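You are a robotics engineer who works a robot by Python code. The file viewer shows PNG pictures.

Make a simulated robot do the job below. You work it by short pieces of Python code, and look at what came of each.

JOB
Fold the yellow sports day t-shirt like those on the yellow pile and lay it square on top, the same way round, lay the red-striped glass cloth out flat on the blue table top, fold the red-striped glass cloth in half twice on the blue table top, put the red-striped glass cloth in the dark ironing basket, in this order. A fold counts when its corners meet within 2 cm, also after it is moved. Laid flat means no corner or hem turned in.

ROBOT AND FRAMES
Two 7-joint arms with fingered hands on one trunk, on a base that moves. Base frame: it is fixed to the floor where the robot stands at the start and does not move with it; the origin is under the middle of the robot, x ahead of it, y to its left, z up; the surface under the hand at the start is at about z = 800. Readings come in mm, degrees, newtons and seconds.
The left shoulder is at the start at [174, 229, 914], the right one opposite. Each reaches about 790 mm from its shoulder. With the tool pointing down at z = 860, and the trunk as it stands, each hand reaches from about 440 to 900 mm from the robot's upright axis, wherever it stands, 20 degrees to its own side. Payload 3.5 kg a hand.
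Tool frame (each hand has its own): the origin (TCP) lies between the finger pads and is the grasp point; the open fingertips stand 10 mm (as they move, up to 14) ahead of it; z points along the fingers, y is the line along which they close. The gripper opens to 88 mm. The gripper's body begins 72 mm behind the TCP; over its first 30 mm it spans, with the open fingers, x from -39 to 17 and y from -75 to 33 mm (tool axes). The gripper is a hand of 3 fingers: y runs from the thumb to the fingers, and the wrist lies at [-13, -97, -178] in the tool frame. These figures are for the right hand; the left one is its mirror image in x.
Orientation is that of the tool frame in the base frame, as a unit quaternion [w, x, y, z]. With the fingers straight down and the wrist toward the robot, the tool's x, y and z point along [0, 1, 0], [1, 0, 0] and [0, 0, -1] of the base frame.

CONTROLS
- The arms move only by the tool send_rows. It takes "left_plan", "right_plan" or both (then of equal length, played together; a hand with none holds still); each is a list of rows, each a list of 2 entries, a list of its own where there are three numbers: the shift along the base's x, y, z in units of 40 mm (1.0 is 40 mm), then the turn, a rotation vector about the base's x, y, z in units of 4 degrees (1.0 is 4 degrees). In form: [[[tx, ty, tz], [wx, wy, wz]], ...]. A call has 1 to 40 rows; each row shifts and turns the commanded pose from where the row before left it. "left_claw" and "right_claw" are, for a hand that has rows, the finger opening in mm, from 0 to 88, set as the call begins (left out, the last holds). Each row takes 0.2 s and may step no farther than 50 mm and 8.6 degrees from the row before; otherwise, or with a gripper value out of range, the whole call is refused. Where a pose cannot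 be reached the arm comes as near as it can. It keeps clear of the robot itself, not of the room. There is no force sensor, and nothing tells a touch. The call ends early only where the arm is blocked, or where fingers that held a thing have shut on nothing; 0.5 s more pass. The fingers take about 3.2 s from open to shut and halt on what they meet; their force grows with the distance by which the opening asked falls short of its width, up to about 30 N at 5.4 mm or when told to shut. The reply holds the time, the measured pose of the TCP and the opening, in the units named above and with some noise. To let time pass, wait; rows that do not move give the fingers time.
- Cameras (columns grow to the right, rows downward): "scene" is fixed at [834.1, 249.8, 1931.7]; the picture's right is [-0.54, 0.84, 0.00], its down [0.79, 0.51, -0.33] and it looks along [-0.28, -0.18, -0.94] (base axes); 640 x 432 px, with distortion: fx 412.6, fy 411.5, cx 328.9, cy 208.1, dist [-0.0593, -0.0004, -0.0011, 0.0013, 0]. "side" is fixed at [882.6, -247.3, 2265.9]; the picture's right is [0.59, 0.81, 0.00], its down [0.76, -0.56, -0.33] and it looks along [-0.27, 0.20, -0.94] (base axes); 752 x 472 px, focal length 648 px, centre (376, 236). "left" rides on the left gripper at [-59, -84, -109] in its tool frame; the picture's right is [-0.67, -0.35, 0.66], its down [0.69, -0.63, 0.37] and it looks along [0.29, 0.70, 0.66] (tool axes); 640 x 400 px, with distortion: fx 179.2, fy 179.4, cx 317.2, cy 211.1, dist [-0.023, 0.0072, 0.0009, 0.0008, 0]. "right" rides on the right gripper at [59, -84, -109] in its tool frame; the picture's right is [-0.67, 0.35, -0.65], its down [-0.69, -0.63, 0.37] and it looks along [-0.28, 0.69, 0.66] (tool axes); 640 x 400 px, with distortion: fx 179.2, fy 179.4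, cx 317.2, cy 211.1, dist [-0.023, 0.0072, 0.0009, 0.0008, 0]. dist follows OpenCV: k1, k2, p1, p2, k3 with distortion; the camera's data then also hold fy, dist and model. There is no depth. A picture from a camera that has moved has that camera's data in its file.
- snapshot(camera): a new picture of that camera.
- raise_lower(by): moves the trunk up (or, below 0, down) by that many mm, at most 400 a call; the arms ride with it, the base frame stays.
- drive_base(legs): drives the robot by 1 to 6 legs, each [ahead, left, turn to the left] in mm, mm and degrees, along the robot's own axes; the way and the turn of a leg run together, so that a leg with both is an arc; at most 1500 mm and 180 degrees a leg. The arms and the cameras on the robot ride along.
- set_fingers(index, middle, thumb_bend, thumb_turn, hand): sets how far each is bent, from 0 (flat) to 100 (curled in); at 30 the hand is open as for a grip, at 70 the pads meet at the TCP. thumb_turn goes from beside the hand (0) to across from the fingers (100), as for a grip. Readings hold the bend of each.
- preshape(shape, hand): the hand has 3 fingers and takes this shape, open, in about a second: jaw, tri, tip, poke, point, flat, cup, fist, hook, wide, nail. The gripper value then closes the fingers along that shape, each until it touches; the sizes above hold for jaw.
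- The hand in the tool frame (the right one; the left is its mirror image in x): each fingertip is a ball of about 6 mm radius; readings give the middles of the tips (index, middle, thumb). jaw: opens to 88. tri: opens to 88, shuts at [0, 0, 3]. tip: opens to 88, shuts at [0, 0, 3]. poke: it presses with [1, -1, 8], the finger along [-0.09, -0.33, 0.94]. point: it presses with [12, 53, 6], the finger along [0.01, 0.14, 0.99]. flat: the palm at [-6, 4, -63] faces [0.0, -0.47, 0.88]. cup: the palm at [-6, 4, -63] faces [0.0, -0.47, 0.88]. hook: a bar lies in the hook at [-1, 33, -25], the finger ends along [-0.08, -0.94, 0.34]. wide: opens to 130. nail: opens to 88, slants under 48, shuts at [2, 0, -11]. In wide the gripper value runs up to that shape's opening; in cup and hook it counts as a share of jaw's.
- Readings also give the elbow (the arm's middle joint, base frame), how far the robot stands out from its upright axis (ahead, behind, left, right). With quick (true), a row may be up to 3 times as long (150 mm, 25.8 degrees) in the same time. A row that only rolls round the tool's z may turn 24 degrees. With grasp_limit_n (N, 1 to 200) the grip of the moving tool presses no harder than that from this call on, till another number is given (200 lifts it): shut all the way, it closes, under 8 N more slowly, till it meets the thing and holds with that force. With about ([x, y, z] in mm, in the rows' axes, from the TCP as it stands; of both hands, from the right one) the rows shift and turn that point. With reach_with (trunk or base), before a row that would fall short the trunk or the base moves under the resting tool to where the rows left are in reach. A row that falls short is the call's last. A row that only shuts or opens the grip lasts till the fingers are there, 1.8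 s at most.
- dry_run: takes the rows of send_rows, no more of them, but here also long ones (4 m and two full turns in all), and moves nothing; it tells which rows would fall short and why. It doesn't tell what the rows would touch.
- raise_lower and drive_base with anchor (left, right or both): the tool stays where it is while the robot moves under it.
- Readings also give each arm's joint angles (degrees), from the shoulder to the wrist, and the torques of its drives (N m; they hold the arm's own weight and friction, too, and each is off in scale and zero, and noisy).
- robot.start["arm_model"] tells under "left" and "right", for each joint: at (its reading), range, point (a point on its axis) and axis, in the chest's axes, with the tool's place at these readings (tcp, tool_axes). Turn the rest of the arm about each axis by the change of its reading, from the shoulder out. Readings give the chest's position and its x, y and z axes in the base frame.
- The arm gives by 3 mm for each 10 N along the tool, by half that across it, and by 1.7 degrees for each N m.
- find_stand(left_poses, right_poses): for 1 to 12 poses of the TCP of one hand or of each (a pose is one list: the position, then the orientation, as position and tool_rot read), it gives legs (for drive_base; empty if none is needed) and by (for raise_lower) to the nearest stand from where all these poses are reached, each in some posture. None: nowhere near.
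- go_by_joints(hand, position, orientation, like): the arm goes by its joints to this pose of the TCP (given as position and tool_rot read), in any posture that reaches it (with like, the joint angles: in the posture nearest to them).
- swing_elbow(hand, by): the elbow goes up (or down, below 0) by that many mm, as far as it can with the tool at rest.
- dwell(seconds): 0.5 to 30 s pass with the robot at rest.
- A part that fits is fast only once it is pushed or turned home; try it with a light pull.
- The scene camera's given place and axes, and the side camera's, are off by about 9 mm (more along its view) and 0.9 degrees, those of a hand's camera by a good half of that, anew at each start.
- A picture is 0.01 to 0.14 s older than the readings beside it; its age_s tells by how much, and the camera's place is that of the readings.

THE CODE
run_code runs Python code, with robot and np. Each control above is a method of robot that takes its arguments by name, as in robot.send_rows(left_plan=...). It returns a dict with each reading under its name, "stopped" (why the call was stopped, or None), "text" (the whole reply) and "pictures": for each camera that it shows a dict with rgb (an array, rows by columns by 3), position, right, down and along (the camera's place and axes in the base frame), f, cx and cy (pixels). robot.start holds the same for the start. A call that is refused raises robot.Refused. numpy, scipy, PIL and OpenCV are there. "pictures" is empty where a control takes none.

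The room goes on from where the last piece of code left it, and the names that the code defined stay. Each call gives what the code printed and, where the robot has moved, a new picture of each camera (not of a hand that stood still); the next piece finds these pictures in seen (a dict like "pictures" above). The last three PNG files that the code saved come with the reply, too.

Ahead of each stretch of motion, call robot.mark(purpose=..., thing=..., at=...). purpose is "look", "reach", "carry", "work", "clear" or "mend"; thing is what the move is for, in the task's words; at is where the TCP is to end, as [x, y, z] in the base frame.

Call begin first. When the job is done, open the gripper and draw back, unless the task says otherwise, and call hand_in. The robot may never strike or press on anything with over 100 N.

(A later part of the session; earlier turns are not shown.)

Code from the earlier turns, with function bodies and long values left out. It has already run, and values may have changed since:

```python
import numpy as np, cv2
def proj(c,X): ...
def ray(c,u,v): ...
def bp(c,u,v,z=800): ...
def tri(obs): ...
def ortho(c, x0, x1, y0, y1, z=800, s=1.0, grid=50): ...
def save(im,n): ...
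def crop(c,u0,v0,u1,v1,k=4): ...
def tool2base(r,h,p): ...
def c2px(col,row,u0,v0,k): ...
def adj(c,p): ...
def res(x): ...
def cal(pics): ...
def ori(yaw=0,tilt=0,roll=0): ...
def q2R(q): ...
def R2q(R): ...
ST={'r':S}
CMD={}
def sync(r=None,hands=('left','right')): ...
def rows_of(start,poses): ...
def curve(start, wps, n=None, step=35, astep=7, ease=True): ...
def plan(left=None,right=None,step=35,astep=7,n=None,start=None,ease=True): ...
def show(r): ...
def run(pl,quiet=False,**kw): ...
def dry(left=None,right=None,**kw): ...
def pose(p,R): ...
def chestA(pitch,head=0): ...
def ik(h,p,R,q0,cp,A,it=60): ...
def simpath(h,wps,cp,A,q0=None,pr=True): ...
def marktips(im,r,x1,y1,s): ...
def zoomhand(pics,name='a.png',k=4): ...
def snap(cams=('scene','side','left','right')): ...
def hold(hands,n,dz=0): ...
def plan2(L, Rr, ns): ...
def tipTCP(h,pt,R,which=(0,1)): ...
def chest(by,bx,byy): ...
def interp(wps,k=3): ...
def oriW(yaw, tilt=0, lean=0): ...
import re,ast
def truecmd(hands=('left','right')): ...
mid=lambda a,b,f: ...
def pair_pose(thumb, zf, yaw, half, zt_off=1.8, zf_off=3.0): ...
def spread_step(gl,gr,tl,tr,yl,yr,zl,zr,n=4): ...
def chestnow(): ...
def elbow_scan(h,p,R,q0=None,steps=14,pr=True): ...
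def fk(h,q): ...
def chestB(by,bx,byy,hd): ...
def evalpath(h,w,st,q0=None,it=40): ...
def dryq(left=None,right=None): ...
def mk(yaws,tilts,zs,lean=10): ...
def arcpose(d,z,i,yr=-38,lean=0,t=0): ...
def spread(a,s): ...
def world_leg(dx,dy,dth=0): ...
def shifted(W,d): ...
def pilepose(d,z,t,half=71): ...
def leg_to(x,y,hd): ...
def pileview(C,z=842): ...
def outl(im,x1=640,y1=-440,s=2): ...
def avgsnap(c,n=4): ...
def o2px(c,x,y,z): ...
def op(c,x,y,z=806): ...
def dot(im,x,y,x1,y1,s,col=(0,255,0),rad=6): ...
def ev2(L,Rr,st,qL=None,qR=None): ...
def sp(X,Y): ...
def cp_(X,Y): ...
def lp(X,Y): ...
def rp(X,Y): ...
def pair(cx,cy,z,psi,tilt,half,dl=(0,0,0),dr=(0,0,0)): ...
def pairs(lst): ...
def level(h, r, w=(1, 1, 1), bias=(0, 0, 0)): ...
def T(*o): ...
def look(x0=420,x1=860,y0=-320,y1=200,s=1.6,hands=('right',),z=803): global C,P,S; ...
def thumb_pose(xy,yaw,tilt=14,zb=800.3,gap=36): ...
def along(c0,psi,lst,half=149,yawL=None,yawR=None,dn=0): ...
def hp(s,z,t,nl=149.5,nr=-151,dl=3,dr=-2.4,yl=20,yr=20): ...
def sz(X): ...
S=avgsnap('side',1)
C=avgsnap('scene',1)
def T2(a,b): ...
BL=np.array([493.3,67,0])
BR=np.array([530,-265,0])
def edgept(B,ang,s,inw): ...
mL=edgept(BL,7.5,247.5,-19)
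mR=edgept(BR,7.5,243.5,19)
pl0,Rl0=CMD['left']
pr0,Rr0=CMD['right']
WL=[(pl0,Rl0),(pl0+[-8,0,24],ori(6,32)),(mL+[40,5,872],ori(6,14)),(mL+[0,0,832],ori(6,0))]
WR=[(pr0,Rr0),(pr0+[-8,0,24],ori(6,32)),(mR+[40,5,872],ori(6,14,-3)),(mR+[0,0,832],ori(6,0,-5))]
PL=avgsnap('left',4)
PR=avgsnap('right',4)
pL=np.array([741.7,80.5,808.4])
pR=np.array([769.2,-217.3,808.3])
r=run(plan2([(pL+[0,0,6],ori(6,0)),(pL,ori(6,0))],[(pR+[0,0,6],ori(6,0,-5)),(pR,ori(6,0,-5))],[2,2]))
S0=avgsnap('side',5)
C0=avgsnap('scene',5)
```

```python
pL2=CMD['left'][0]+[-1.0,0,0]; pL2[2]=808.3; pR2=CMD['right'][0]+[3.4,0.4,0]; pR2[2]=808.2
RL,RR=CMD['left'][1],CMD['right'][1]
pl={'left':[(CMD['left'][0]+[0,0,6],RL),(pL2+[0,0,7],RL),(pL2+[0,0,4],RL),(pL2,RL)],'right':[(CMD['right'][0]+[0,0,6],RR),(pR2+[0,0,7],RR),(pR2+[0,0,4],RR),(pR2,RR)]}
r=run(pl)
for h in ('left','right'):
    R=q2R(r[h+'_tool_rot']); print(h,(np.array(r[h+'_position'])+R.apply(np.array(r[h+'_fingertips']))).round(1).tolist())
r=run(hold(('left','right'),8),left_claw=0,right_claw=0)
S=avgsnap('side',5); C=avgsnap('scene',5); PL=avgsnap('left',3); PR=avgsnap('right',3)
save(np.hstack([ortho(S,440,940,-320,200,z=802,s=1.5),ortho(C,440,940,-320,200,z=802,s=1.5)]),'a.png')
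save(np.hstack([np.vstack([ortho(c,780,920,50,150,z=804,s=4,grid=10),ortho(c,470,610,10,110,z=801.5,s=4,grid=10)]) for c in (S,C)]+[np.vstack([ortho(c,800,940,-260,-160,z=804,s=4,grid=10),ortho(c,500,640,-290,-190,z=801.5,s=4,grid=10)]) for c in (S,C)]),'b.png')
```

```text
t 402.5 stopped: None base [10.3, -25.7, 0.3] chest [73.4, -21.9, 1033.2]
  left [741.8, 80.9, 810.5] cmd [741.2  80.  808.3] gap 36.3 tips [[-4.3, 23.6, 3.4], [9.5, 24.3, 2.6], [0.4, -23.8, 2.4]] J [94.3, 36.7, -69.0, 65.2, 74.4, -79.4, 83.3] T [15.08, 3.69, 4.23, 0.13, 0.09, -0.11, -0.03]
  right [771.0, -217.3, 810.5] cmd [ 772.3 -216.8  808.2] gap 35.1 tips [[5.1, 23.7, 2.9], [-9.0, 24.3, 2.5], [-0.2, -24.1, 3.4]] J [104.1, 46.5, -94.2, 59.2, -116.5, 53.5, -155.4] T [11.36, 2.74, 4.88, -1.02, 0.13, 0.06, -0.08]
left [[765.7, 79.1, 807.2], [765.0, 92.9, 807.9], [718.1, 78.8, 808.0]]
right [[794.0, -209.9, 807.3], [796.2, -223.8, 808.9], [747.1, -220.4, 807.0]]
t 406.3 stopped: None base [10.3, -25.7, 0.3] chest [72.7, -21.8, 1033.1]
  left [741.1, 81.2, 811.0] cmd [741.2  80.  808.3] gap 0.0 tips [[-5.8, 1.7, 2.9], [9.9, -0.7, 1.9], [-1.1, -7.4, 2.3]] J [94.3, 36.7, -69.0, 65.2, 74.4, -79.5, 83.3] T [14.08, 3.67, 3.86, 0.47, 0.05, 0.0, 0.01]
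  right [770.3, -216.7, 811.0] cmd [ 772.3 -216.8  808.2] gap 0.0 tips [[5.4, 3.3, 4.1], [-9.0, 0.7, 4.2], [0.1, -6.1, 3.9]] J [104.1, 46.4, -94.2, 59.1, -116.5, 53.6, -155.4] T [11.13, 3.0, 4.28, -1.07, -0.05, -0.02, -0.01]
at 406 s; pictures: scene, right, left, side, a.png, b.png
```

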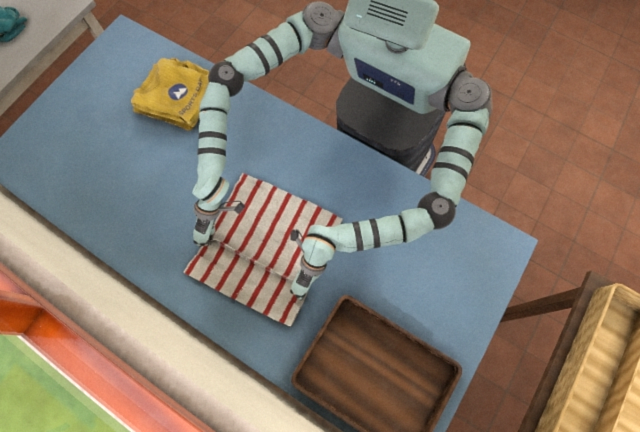

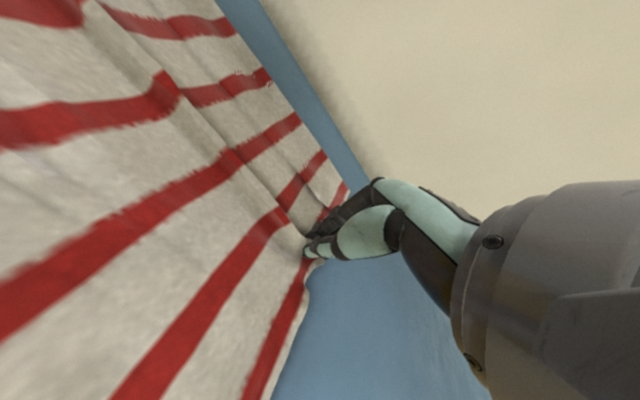

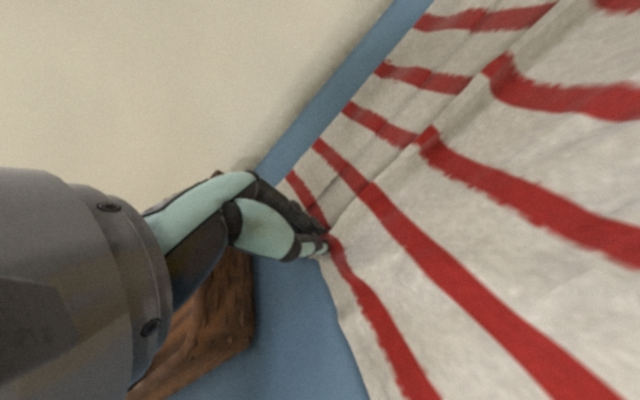

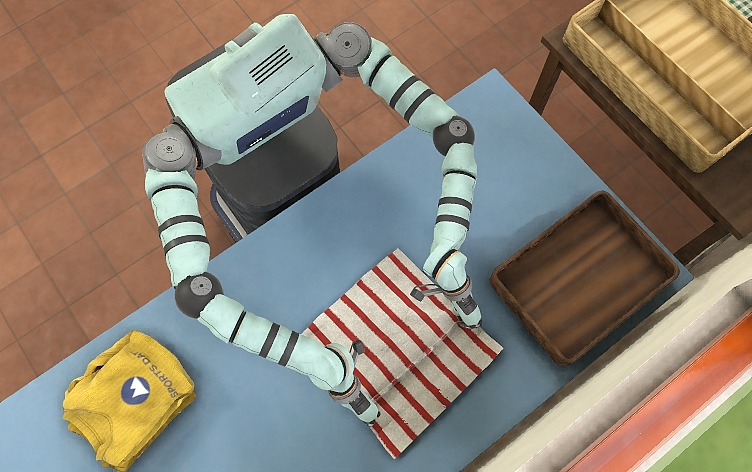

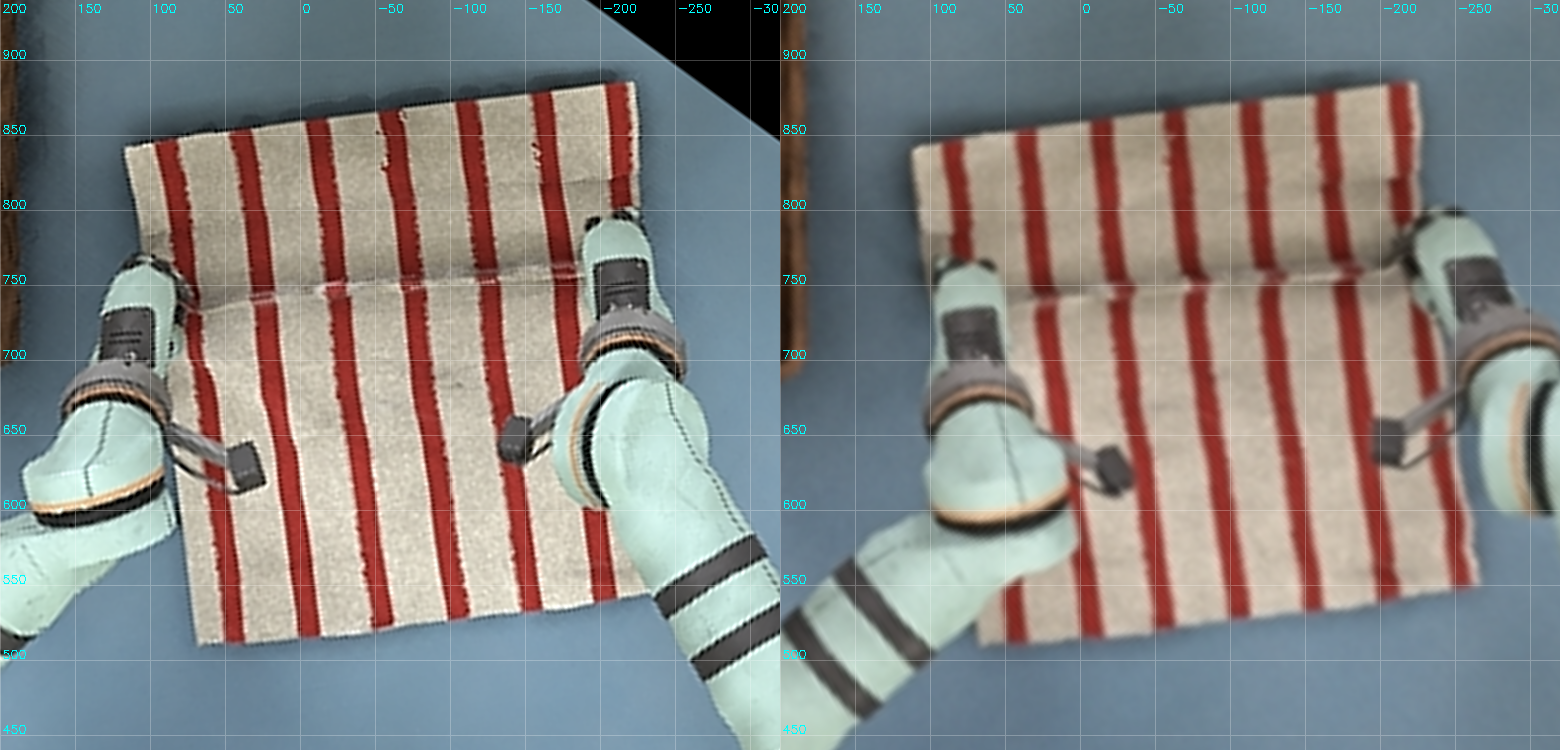

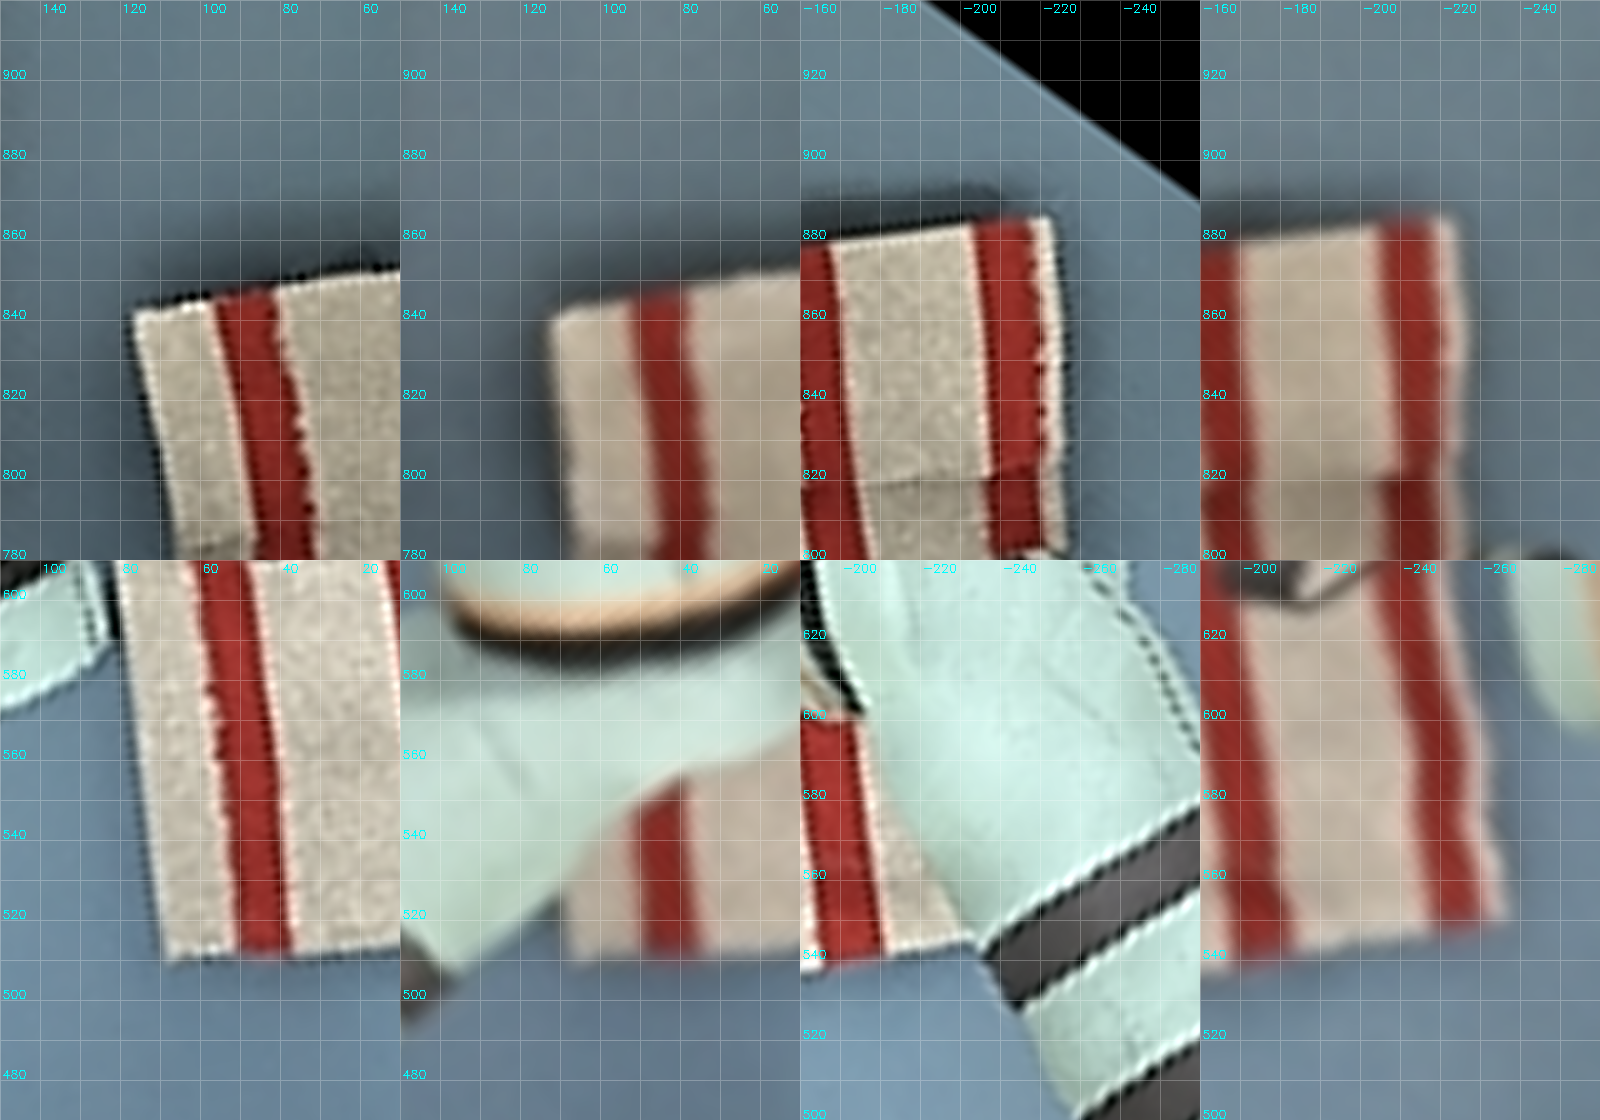

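```python
def trial(ps,hc,tl=20,verbose=False):
    L0,R0_=pairs([(755,-68,850,5.6,3,150),(735,-66,980,0,14,150),(700,-50,1072,ps*0.25,tl,150),((700+hc[0])/2,(hc[1]-50)/2,1072,ps*0.65,tl,150)])
    L,Rr=along(hc,ps,[(0,1072,tl),(40,1035,tl),(120,960,tl),(200,880,tl),(245,822,tl)],half=150)
    return L0+L,R0_+Rr
for ps in (-60,-70,-80,-90):
    for hc in ((600,60),(620,0),(640,100),(590,-40)):
        for tl in (10,25):
            L,Rr=trial(ps,hc,tl); t=dryq(L,Rr)
            print(ps,hc,tl,re.sub(r'; another posture[^|]*','',t)[:210])
```

```text
-60 (600, 60) 10 left hand would fall short: row 7, 8, 9 (row 7: the arm is stretched; short by 81.0 mm and 0.0 degrees; no clear posture reaches the last pose from he
-60 (600, 60) 25 left hand would fall short: row 8, 9 (row 8: the arm is stretched; short by 106.0 mm and 0.0 degrees; no clear posture reaches the last pose from here
-60 (620, 0) 10 left hand would fall short: row 5, 6, 7, 8, 9 (row 5: the arm is stretched; short by 2.0 mm and 3.0 degrees; no clear posture reaches the last pose fr
-60 (620, 0) 25 left hand would fall short: row 7, 8, 9 (row 7: the arm is stretched; short by 67.0 mm and 0.0 degrees; no clear posture reaches the last pose from he
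-60 (640, 100) 10 left hand would fall short: row 5, 6, 7, 8, 9 (row 5: the arm is stretched; short by 21.0 mm and 13.0 degrees; no clear posture reaches the last pose 
-60 (640, 100) 25 left hand would fall short: row 5, 6, 7, 8, 9 (row 5: the arm is stretched; short by 4.0 mm and 2.0 degrees; no clear posture reaches the last pose fr | right hand would fall short: row 5 (row 5: the arm would 
-60 (590, -40) 10 left hand would fall short: row 7, 8, 9 (row 7: the arm is stretched; short by 82.0 mm and 0.0 degrees; no clear posture reaches the last pose from he
-60 (590, -40) 25 left hand would fall short: row 7, 8, 9 (row 7: the arm is stretched; short by 4.0 mm and 0.0 degrees; no clear posture reaches the last pose from her
-70 (600, 60) 10 left hand would fall short: row 5, 6, 7, 8, 9 (row 5: the arm is stretched; short by 7.0 mm and 12.0 degrees; no clear posture reaches the last pose f
-70 (600, 60) 25 left hand would fall short: row 7, 8, 9 (row 7: the arm is stretched; short by 97.0 mm and 0.0 degrees; no clear posture reaches the last pose from he | right hand would fall short: row 5, 6 (row 5: the arm wou
-70 (620, 0) 10 left hand would fall short: row 5, 6, 7, 8, 9 (row 5: the arm is stretched; short by 26.0 mm and 21.0 degrees; no clear posture reaches the last pose 
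-70 (620, 0) 25 left hand would fall short: row 5, 6, 7, 8, 9 (row 5: the arm is stretched; short by 6.0 mm and 5.0 degrees; no clear posture reaches the last pose fr
-70 (640, 100) 10 left hand would fall short: row 4, 5, 6, 7, 8, 9 (row 4: the arm is stretched; short by 4.0 mm and 2.0 degrees; no clear posture reaches the last pose | right hand would fall short: row 5 (row 5: the arm would 
-70 (640, 100) 25 left hand would fall short: row 5, 6, 7, 8, 9 (row 5: the arm is stretched; short by 13.0 mm and 13.0 degrees; no clear posture reaches the last pose  | right hand would fall short: row 5, 6, 7 (row 5: the arm 
-70 (590, -40) 10 left hand would fall short: row 5, 6, 7, 8, 9 (row 5: the arm is stretched; short by 17.0 mm and 8.0 degrees; no clear posture reaches the last pose f
-70 (590, -40) 25 left hand would fall short: row 7, 8, 9 (row 7: the arm is stretched; short by 84.0 mm and 0.0 degrees; no clear posture reaches the last pose from he
-80 (600, 60) 10 left hand would fall short: row 4, 5, 6, 7, 8, 9 (row 4: the arm is stretched; short by 3.0 mm and 4.0 degrees; no clear posture reaches the last pose | right hand would fall short: row 5, 6 (row 5: the arm wou
-80 (600, 60) 25 left hand would fall short: row 5, 6, 7, 8, 9 (row 5: the arm is stretched; short by 10.0 mm and 14.0 degrees; no clear posture reaches the last pose  | right hand would fall short: row 5, 6, 7 (row 5: the arm 
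-80 (620, 0) 10 left hand would fall short: row 4, 5, 6, 7, 8, 9 (row 4: the arm is stretched; short by 9.0 mm and 7.0 degrees; no clear posture reaches the last pose
-80 (620, 0) 25 left hand would fall short: row 5, 6, 7, 8, 9 (row 5: the arm is stretched; short by 31.0 mm and 21.0 degrees; no clear posture reaches the last pose  | right hand would fall short: row 5, 6 (row 5: the arm wou
-80 (640, 100) 10 left hand would fall short: row 4, 5, 6, 7, 8, 9 (row 4: the arm is stretched; short by 14.0 mm and 9.0 degrees; no clear posture reaches the last pos | right hand would fall short: row 5, 6 (row 5: the arm wou
-80 (640, 100) 25 left hand would fall short: row 5, 6, 7, 8, 9 (row 5: the arm is stretched; short by 9.0 mm and 26.0 degrees; no clear posture reaches the last pose f | right hand would fall short: row 5, 6, 7 (row 5: the arm 
-80 (590, -40) 10 left hand would fall short: row 4, 5, 6, 7, 8, 9 (row 4: the arm is stretched; short by 4.0 mm and 3.0 degrees; no clear posture reaches the last pose
-80 (590, -40) 25 left hand would fall short: row 5, 6, 7, 8, 9 (row 5: the arm is stretched; short by 24.0 mm and 10.0 degrees; no clear posture reaches the last pose 
-90 (600, 60) 10 left hand would fall short: row 4, 5, 6, 7, 8, 9 (row 4: the arm is stretched; short by 8.0 mm and 12.0 degrees; no clear posture reaches the last pos | right hand would fall short: row 5, 6, 7 (row 5: the arm 
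-90 (600, 60) 25 left hand would fall short: row 5, 6, 7, 8, 9 (row 5: the arm is stretched; short by 35.0 mm and 32.0 degrees; no clear posture reaches the last pose  | right hand would fall short: row 5, 6, 7 (row 5: the arm 
-90 (620, 0) 10 left hand would fall short: row 4, 5, 6, 7, 8, 9 (row 4: the arm is stretched; short by 21.0 mm and 15.0 degrees; no clear posture reaches the last po | right hand would fall short: row 5 (row 5: the arm would 
-90 (620, 0) 25 left hand would fall short: row 4, 5, 6, 7, 8, 9 (row 4: the arm is stretched; short by 4.0 mm and 3.0 degrees; no clear posture reaches the last pose | right hand would fall short: row 5, 6 (row 5: the arm wou
-90 (640, 100) 10 left hand would fall short: row 4, 5, 6, 7, 8, 9 (row 4: the arm is stretched; short by 22.0 mm and 17.0 degrees; no clear posture reaches the last po | right hand would fall short: row 5, 6, 7, 8 (row 5: the a
-90 (640, 100) 25 left hand would fall short: row 4, 5, 6, 7, 8, 9 (row 4: the arm is stretched; short by 7.0 mm and 6.0 degrees; no clear posture reaches the last pose | right hand would fall short: row 5, 6, 7, 8 (row 5: the a
-90 (590, -40) 10 left hand would fall short: row 4, 5, 6, 7, 8, 9 (row 4: the arm is stretched; short by 20.0 mm and 12.0 degrees; no clear posture reaches the last po
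-90 (590, -40) 25 left hand would fall short: row 5, 6, 7, 8, 9 (row 5: the arm is stretched; short by 72.0 mm and 29.0 degrees; no clear posture reaches the last pose  | right hand would fall short: row 5, 6 (row 5: the arm wou
at 406 s; pictures: scene, side
```

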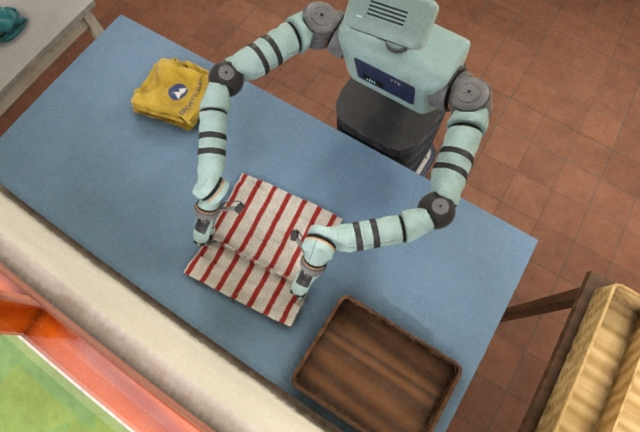

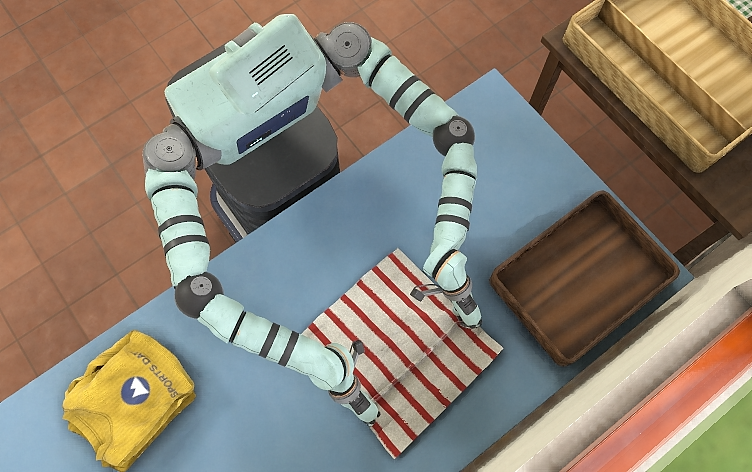

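```python
qL=ST['r']['left_joint angles']; qR=ST['r']['right_joint angles']
def fold1(ps,hc,tl=20,yr=None):
    L0,R0_=pairs([(755,-68,850,5.6,3,150),(725,-70,980,9,14,150),((700+hc[0])/2,(hc[1]-70)/2,1068,ps*0.8,tl,150)])
    yr=ps if yr is None else yr
    L,Rr=along(hc,ps,[(0,1068,tl,yr),(40,1035,tl,yr),(120,960,tl,yr),(200,880,tl,yr),(245,822,tl,yr)],half=150)
    return L0+L,R0_+Rr
def fold2(ps,hc):
    c=np.array(hc)+122*np.array([np.cos(np.radians(ps)),np.sin(np.radians(ps))])
    return pairs([(c[0],c[1],860,ps-50,8,110),(c[0],c[1],835,ps-90,0,103),(c[0],c[1],809,ps-90,0,103),(c[0],c[1],900,ps-80,8,103),(c[0]-20,c[1],990,ps-55,15,103)])
for ps in (24,32,40):
    for hc in ((490,-130),(520,-130),(490,-200),(520,-200),(500,-60)):
        L,Rr=fold1(ps,hc,25,min(ps,22)); t=dryq(L,Rr); a=re.sub(r'; (another|no clear) posture[^|]*','',t)[:150]
        L2,R2=fold2(ps,hc); t2=dryq(L2,R2); b=re.sub(r'; (another|no clear) posture[^|]*','',t2)[:230]
        print(ps,hc,'F1',a.replace(' hand would fall short',''),'  F2',b.replace(' hand would fall short',''))
```

```text
24 (490, -130) F1 left: row 4 (row 4: the arm would meet the robot's body; short by 8.0 mm and 0.0 degrees   F2 every row is in reach
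24 (520, -130) F1 every row is in reach   F2 every row is in reach
24 (490, -200) F1 left: row 4 (row 4: the arm would meet the robot's body; short by 14.0 mm and 0.0 degrees   F2 every row is in reach
24 (520, -200) F1 every row is in reach   F2 left: row 2, 3 (row 2: the arm is stretched; short by 11.0 mm and 5.0 degrees
24 (500, -60) F1 every row is in reach   F2 every row is in reach
32 (490, -130) F1 left: row 4, 5, 8 (row 4: the arm would meet the robot's body; short by 34.0 mm and 2.0 degrees   F2 every row is in reach
32 (520, -130) F1 left: row 4 (row 4: the arm would meet the robot's body; short by 5.0 mm and 0.0 degrees   F2 every row is in reach
32 (490, -200) F1 left: row 4, 5 (row 4: the arm would meet the robot's body; short by 44.0 mm and 2.0 degrees   F2 every row is in reach
32 (520, -200) F1 left: row 4 (row 4: the arm would meet the robot's body; short by 12.0 mm and 1.0 degrees   F2 every row is in reach
32 (500, -60) F1 left: row 4 (row 4: the arm would meet the robot's body; short by 14.0 mm and 1.0 degrees   F2 every row is in reach
40 (490, -130) F1 left: row 4, 5, 6, 7, 8 (row 4: joint 1, 7 at its end (1 is at the shoulder); short by 59.0 mm and 4.0 degrees| right hand would   F2 every row is in reach
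40 (520, -130) F1 left: row 4, 5, 8 (row 4: joint 1, 7 at its end (1 is at the shoulder); short by 31.0 mm and 2.0 degrees| right hand would fall    F2 every row is in reach
40 (490, -200) F1 left: row 4, 5, 6, 7, 8 (row 4: the arm would meet the robot's body; short by 69.0 mm and 4.0 degrees| right hand would fall sho   F2 every row is in reach
40 (520, -200) F1 left: row 4, 5, 6, 8 (row 4: the arm would meet the robot's body; short by 45.0 mm and 3.0 degrees| right:   F2 every row is in reach
40 (500, -60) F1 left: row 4, 5, 6, 7, 8 (row 4: joint 1, 7 at its end (1 is at the shoulder); short by 48.0 mm and 4.0 degrees   F2 every row is in reach
at 406 s; pictures: scene, side
```

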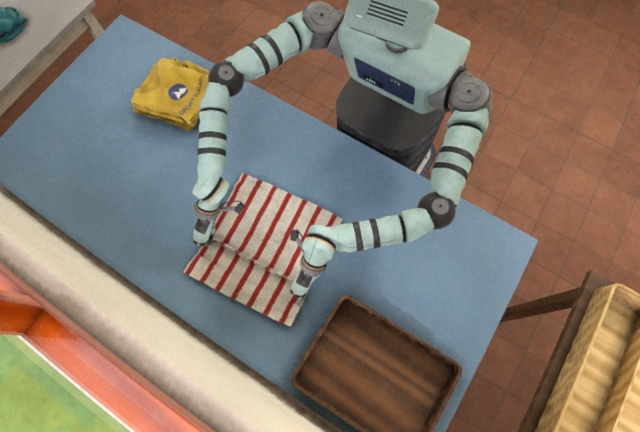

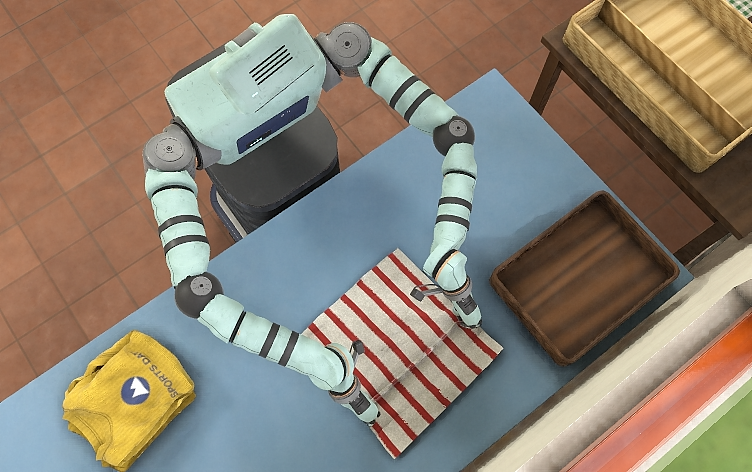

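```python
ps=24; hc=(510,-114)
L,Rr=pairs([(755.7,-67.7,835,5.6,1,149.6),(742,-69,930,7,10,149.6),(680,-80,1040,13,20,149.6),(580,-98,1072,20,22,149.6),(hc[0],hc[1],1070,ps,20,149.6)])
Rr[0]=(Rr[0][0],ori(6,1,-4)); Rr[-1]=(Rr[-1][0],ori(22,20))
print(dryq(L,Rr))
robot.mark(purpose='work',thing='red-striped glass cloth',at=Rr[-1][0].round().tolist())
r=run(plan2(L,Rr,[2,3,4,4,5]))
```

```text
every row is in reach
t 411.0 stopped: None base [10.3, -25.7, 0.3] chest [72.6, -22.8, 1033.5]
  left [449.4, 22.8, 1070.2] cmd [ 449.2   22.7 1070. ] gap 0.0 tips [[-5.8, 1.7, 2.9], [9.9, -0.7, 1.9], [-1.2, -7.5, 3.2]] J [155.4, 46.3, -91.3, 123.6, 134.8, -128.5, 171.0] T [8.59, 3.61, 3.59, -3.34, -0.38, -0.49, 0.03]
  right [571.2, -251.4, 1071.0] cmd [ 570.8 -250.7 1070. ] gap 0.0 tips [[5.4, 3.3, 4.1], [-9.0, 0.7, 4.2], [0.1, -6.1, 3.9]] J [123.8, 97.7, -81.9, 119.7, -110.1, 57.2, -156.9] T [6.66, -0.38, 6.98, -2.42, -0.25, -0.4, 0.07]
at 411 s; pictures: scene, right, left, side
```

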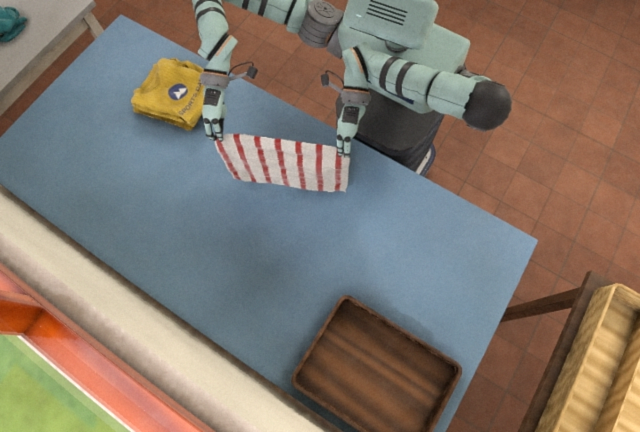

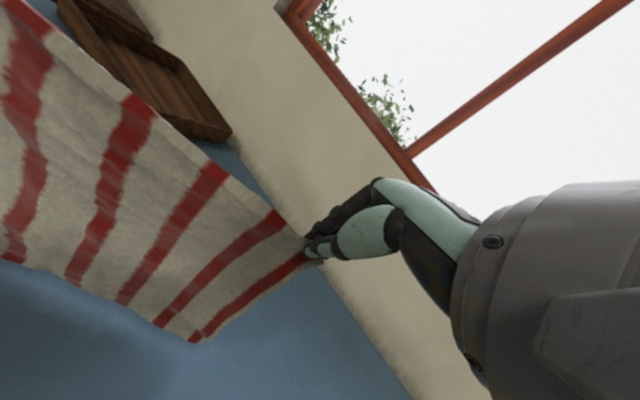

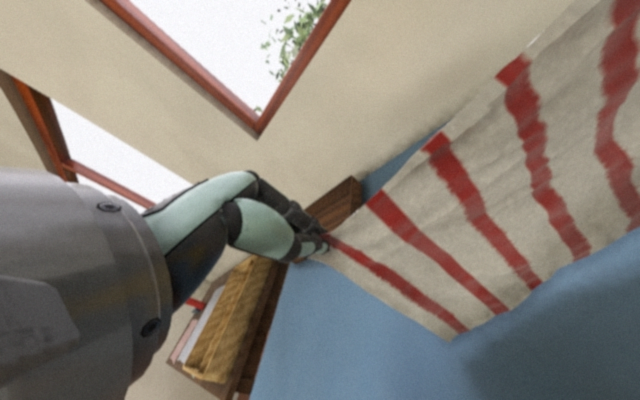

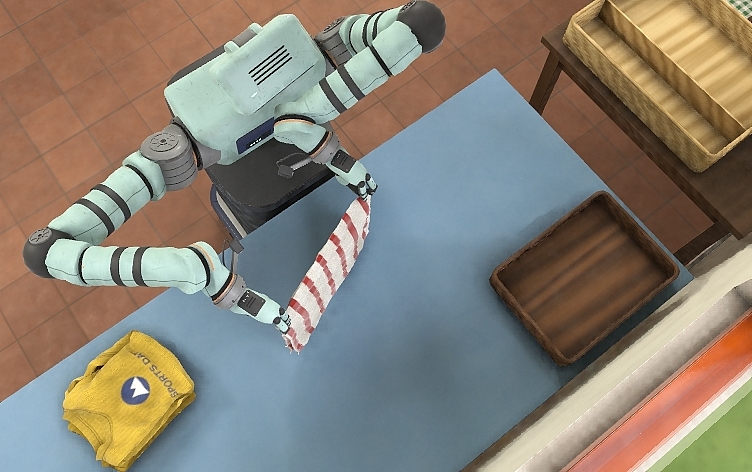

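```python
S=avgsnap('side',1); C=avgsnap('scene',1); PL=avgsnap('left',1); PR=avgsnap('right',1)
S2=avgsnap('side',1)
print(np.abs(S['rgb'][150:380,240:400].astype(float)-S2['rgb'][150:380,240:400]).mean())
save(np.hstack([crop(S,250,170,420,390,4),crop(C,180,70,380,290,4)]),'a.png')
save(np.hstack([crop(PL,280,100,640,400,2),crop(PR,0,100,360,400,2)]),'b.png')
```

```text
0.914393115942029
at 413 s; pictures: a.png, b.png
```

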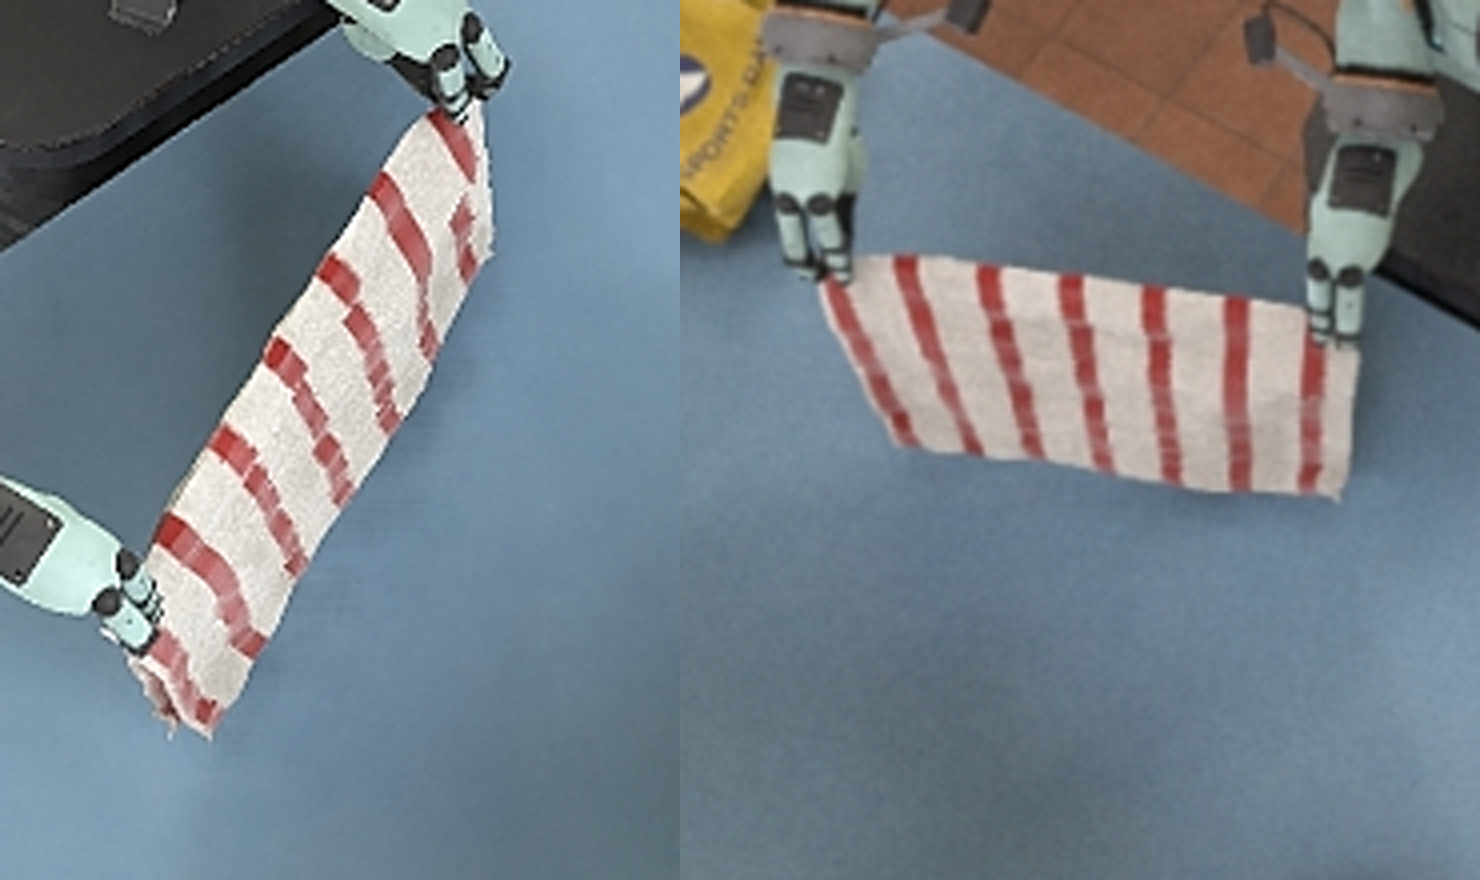

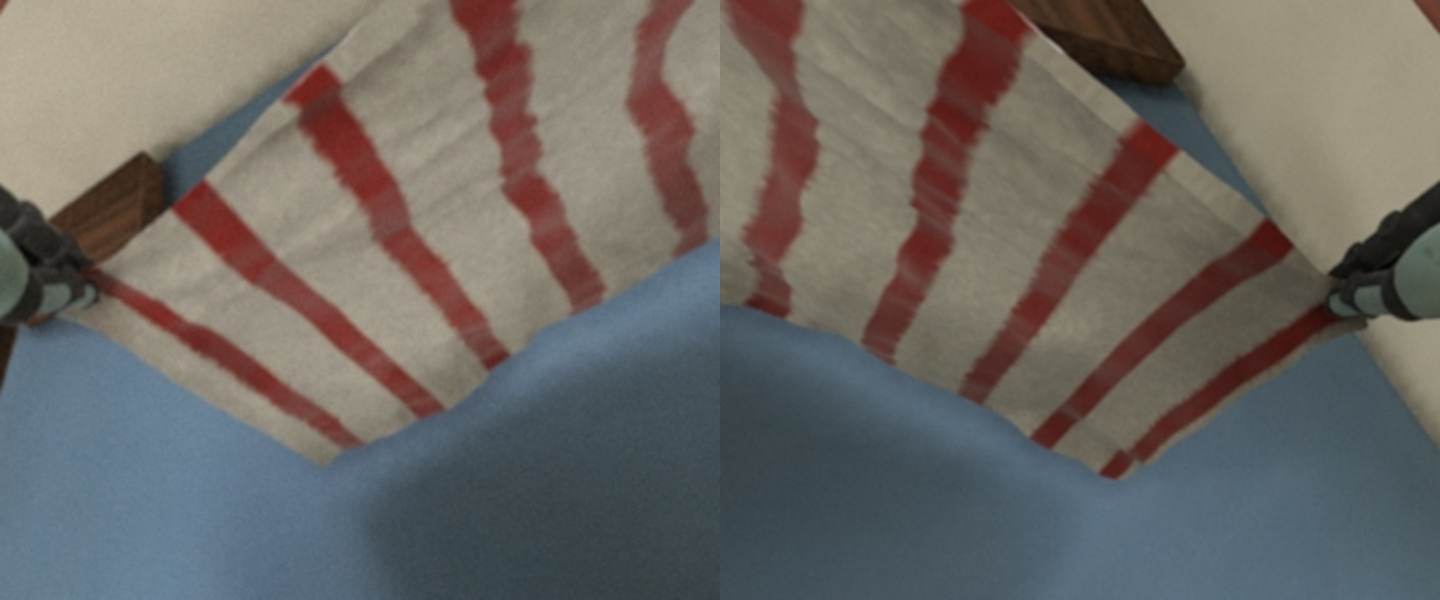

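```python
for nm,a,b in (('near5',(497,363),(770,310)),('near4',(588,305),(880,355)),('near3',(695,248),(972,398))):
    X,e=tri([(PL,280+a[0]/2,100+a[1]/2),(PR,(b[0]-720)/2,100+b[1]/2)]); print(nm,X.round(0),np.round(e,1))
for nm,a,b in (('farL',(492,256),(1340,498)),('far7',(468,280),(1308,492)),('far6',(428,358),(1240,490)),('far5',(390,432),(1172,484)),('far4',(340,503),(1105,472)),('far3',(293,575),(1033,458)),('far2',(245,657),(975,455)),('far1',(205,722),(908,447))):
    X,e=tri([(S,250+a[0]/4,170+a[1]/4),(C,180+(b[0]-680)/4,70+b[1]/4)]); print(nm,X.round(0),np.round(e,1))
print('nearL',tri([(PL,280+325/2,100+466/2),(C,180+(1340-680)/4,70+498/4)]))
print('nearR',tri([(PR,(1120-720)/2,100+480/2),(S,250+170/4,170+737/4)]))
```

```text
near5 [495. -80. 820.] [0.1 0.1]
near4 [ 515. -127.  830.] [0.3 0.3]
near3 [ 538. -172.  826.] [0.2 0.2]
farL [453.  38. 823.] [2.1 2.1]
far7 [460.  17. 826.] [0.2 0.2]
far6 [482. -28. 815.] [0.1 0.1]
far5 [505. -72. 816.] [0.1 0.1]
far4 [ 523. -120.  814.] [0.6 0.6]
far3 [ 545. -166.  827.] [1.2 1.2]
far2 [ 561. -214.  802.] [0.3 0.3]
far1 [ 584. -253.  820.] [2.8 2.8]
nearL (array([445.87771097,  35.41977815, 809.21165462]), [0.2652515137988103, 0.2652515137987714])
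nearR (array([ 578.38304226, -272.07213788,  827.29590313]), [0.5592652612075166, 0.5592652612075377])
at 413 s; pictures: none, as the robot has not moved
```

```python
L,Rr=along(hc,ps,[(18,1057,20,22),(54,1031,21,22),(124,966,23,21),(198,892,25,20),(246,840,24,19),(260,824,22,18)],half=149.6)
print(dryq(L,Rr))
robot.mark(purpose='work',thing='red-striped glass cloth',at=Rr[-1][0].round().tolist())
r=run(plan2(L,Rr,[2,2,3,3,3,2]))
look(hands=None,x0=420,x1=860,y0=-320,y1=200,s=1.6,z=802.5)
```

```text
every row is in reach
t 416.6 stopped: None base [10.3, -25.7, 0.3] chest [74.1, -21.8, 1033.6]
  left [686.4, 129.3, 824.2] cmd [686.7 128.4 824. ] gap 0.0 tips [[-5.8, 1.7, 2.9], [9.9, -0.7, 1.9], [-0.2, -7.1, 2.9]] J [105.3, 48.1, -96.8, 97.3, 63.7, -97.7, 141.2] T [14.82, 4.1, 5.27, -0.65, -0.36, -0.35, 0.05]
  right [808.5, -145.1, 824.2] cmd [ 808.4 -144.9  824. ] gap 0.0 tips [[5.4, 3.3, 4.1], [-9.0, 0.7, 4.2], [0.1, -6.1, 3.9]] J [99.4, 44.4, -90.6, 61.2, -132.5, 26.0, -133.5] T [13.24, 4.15, 6.58, -0.9, -0.12, -0.27, 0.03]
at 417 s; pictures: scene, right, left, side, a.png
```

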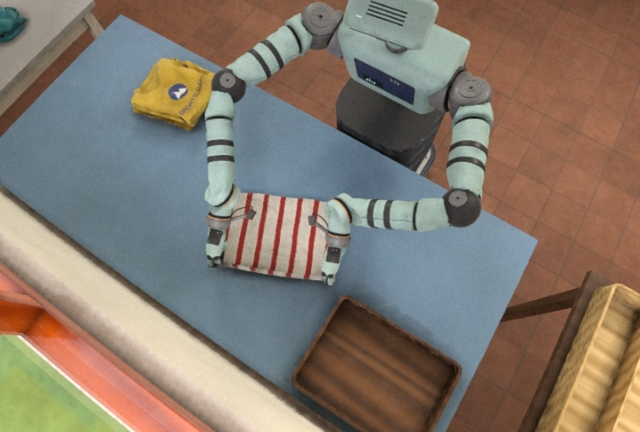

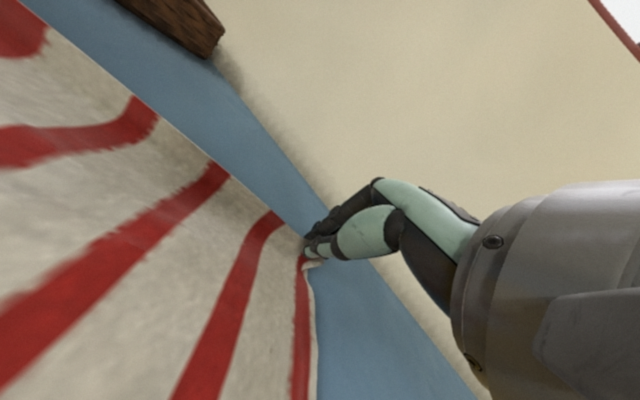

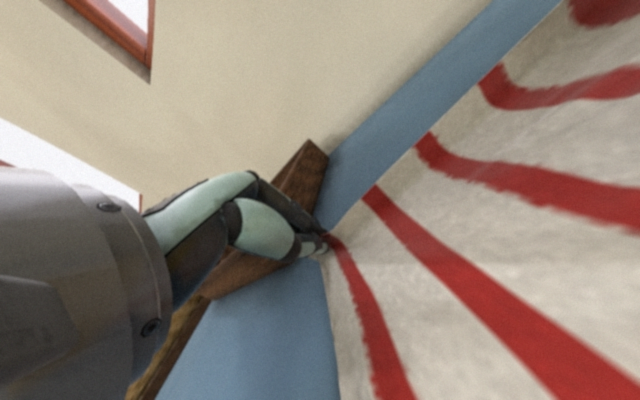

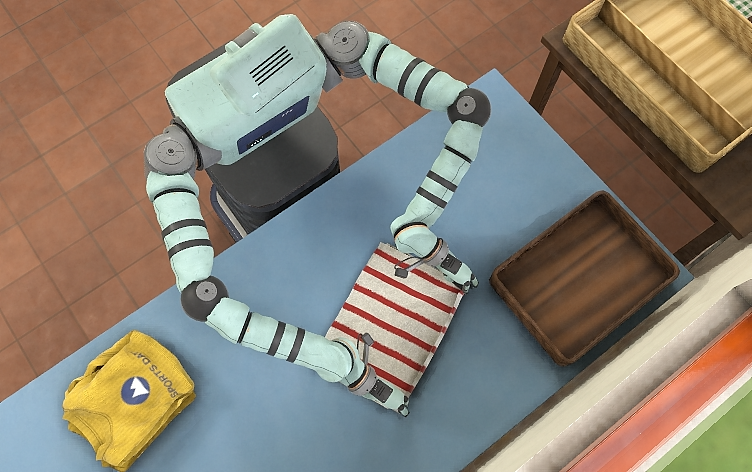

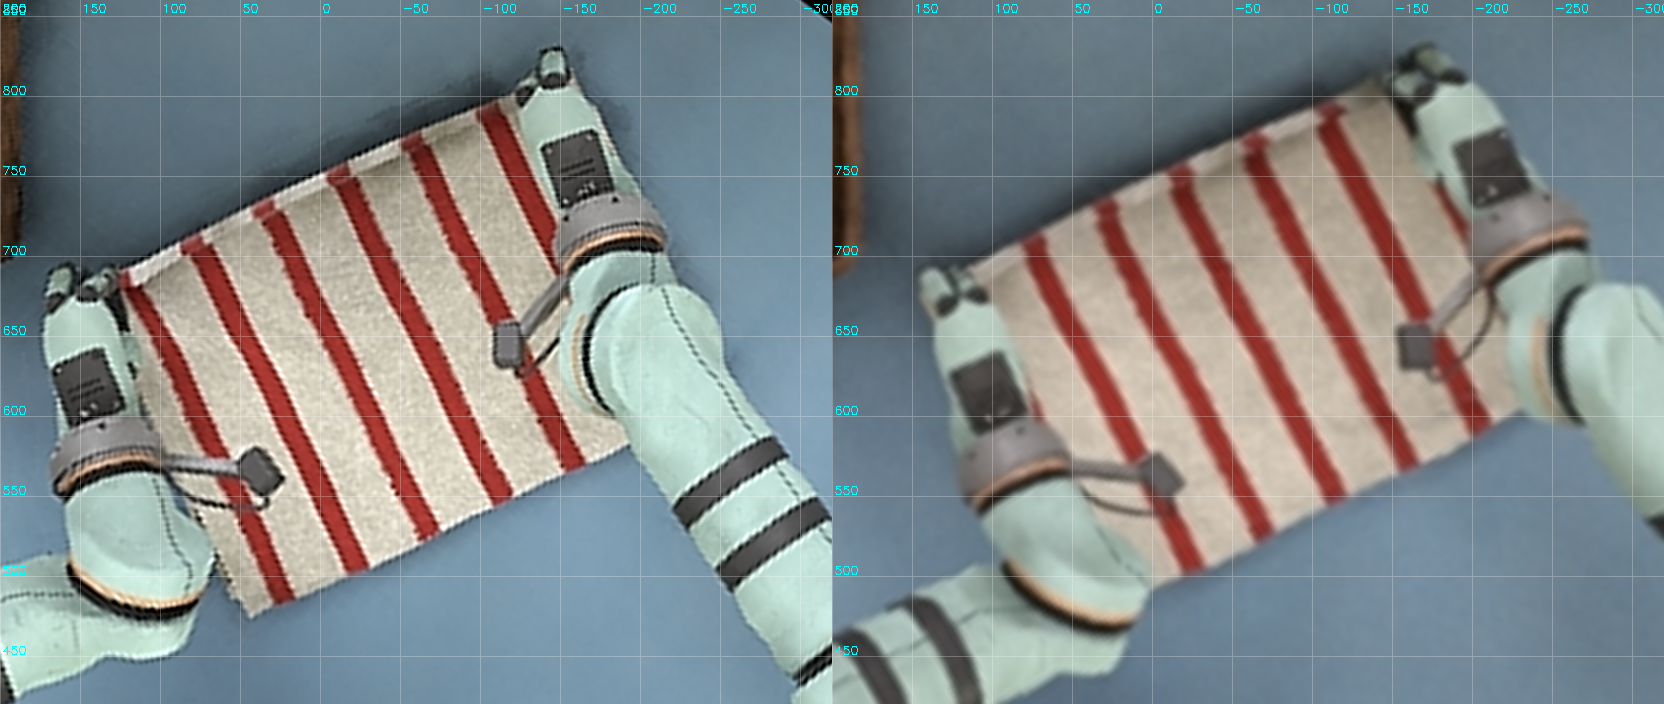

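```python
S=avgsnap('side',8)
save(np.hstack([ortho(S,450,570,-30,100,z=802.5,s=6,grid=10),ortho(S,510,630,-210,-80,z=802.5,s=6,grid=10)]),'a.png')
```

```text
at 417 s; pictures: a.png
```

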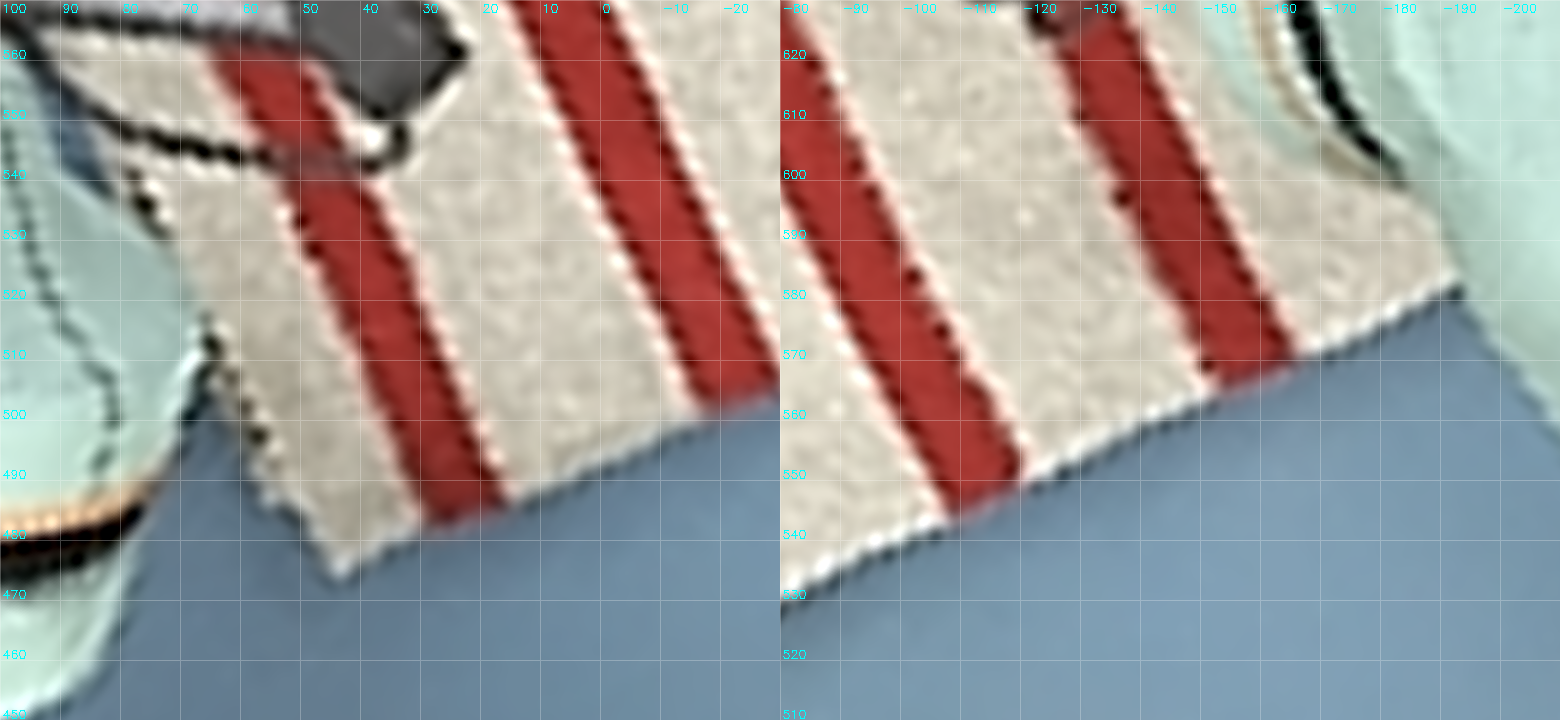

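```python
pl0,Rl0=CMD['left']; pr0,Rr0=CMD['right']
WL=[(pl0,Rl0),(pl0+[4,2,26],Rl0),(np.array([625,105,872.]),ori(-15,24)),(np.array([550,62,840.]),ori(-48,28))]
WR=[(pr0,Rr0),(pr0+[0,0,26],Rr0),(np.array([745,-250,872.]),ori(15,26)),(np.array([660,-345,836.]),ori(14,30))]
print(dryq(WL,WR))
robot.mark(purpose='clear',thing='red-striped glass cloth',at=WR[1][0].round().tolist())
r=run(plan2(WL[:2],WR[:2],[4,2]),left_claw=26,right_claw=26,quiet=True)
robot.mark(purpose='look',thing='red-striped glass cloth',at=WR[-1][0].round().tolist())
r=run(plan2(WL[2:],WR[2:],[6,6]),left_claw=38,right_claw=38)
look(hands=None,x0=420,x1=860,y0=-320,y1=200,s=1.6,z=802.5)
PL=avgsnap('left',5); PR=avgsnap('right',5)
a=proj(PL,np.array([495,50,803.])).astype(int); b=proj(PR,np.array([618,-250,803.])).astype(int); print(a,b)
save(np.hstack([crop(PL,a[0]-80,a[1]-70,a[0]+80,a[1]+70,5),crop(PR,b[0]-80,b[1]-70,b[0]+80,b[1]+70,5)]),'b.png')
```

```text
every row is in reach
t 421.9 stopped: None base [10.3, -25.7, 0.3] chest [73.0, -22.4, 1032.8]
  left [549.3, 62.6, 839.8] cmd [550.  62. 840.] gap 37.7 tips [[-5.0, 24.3, 3.0], [8.9, 24.9, 2.9], [0.0, -25.9, 3.0]] J [96.1, 75.1, -93.8, 125.1, 10.7, -24.9, 94.9] T [10.75, 3.53, 5.64, 0.07, -0.19, 0.03, 0.09]
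  right [659.3, -345.2, 835.6] cmd [ 660. -345.  836.] gap 38.5 tips [[5.7, 24.9, 3.4], [-9.8, 24.9, 3.4], [-0.5, -25.7, 2.6]] J [56.6, 85.8, -51.7, 106.0, -162.8, 25.3, -117.9] T [7.57, 7.02, 8.11, 0.26, -0.11, -0.14, 0.09]
[407 247] [170 190]
at 422 s; pictures: scene, right, left, side, a.png, b.png
```

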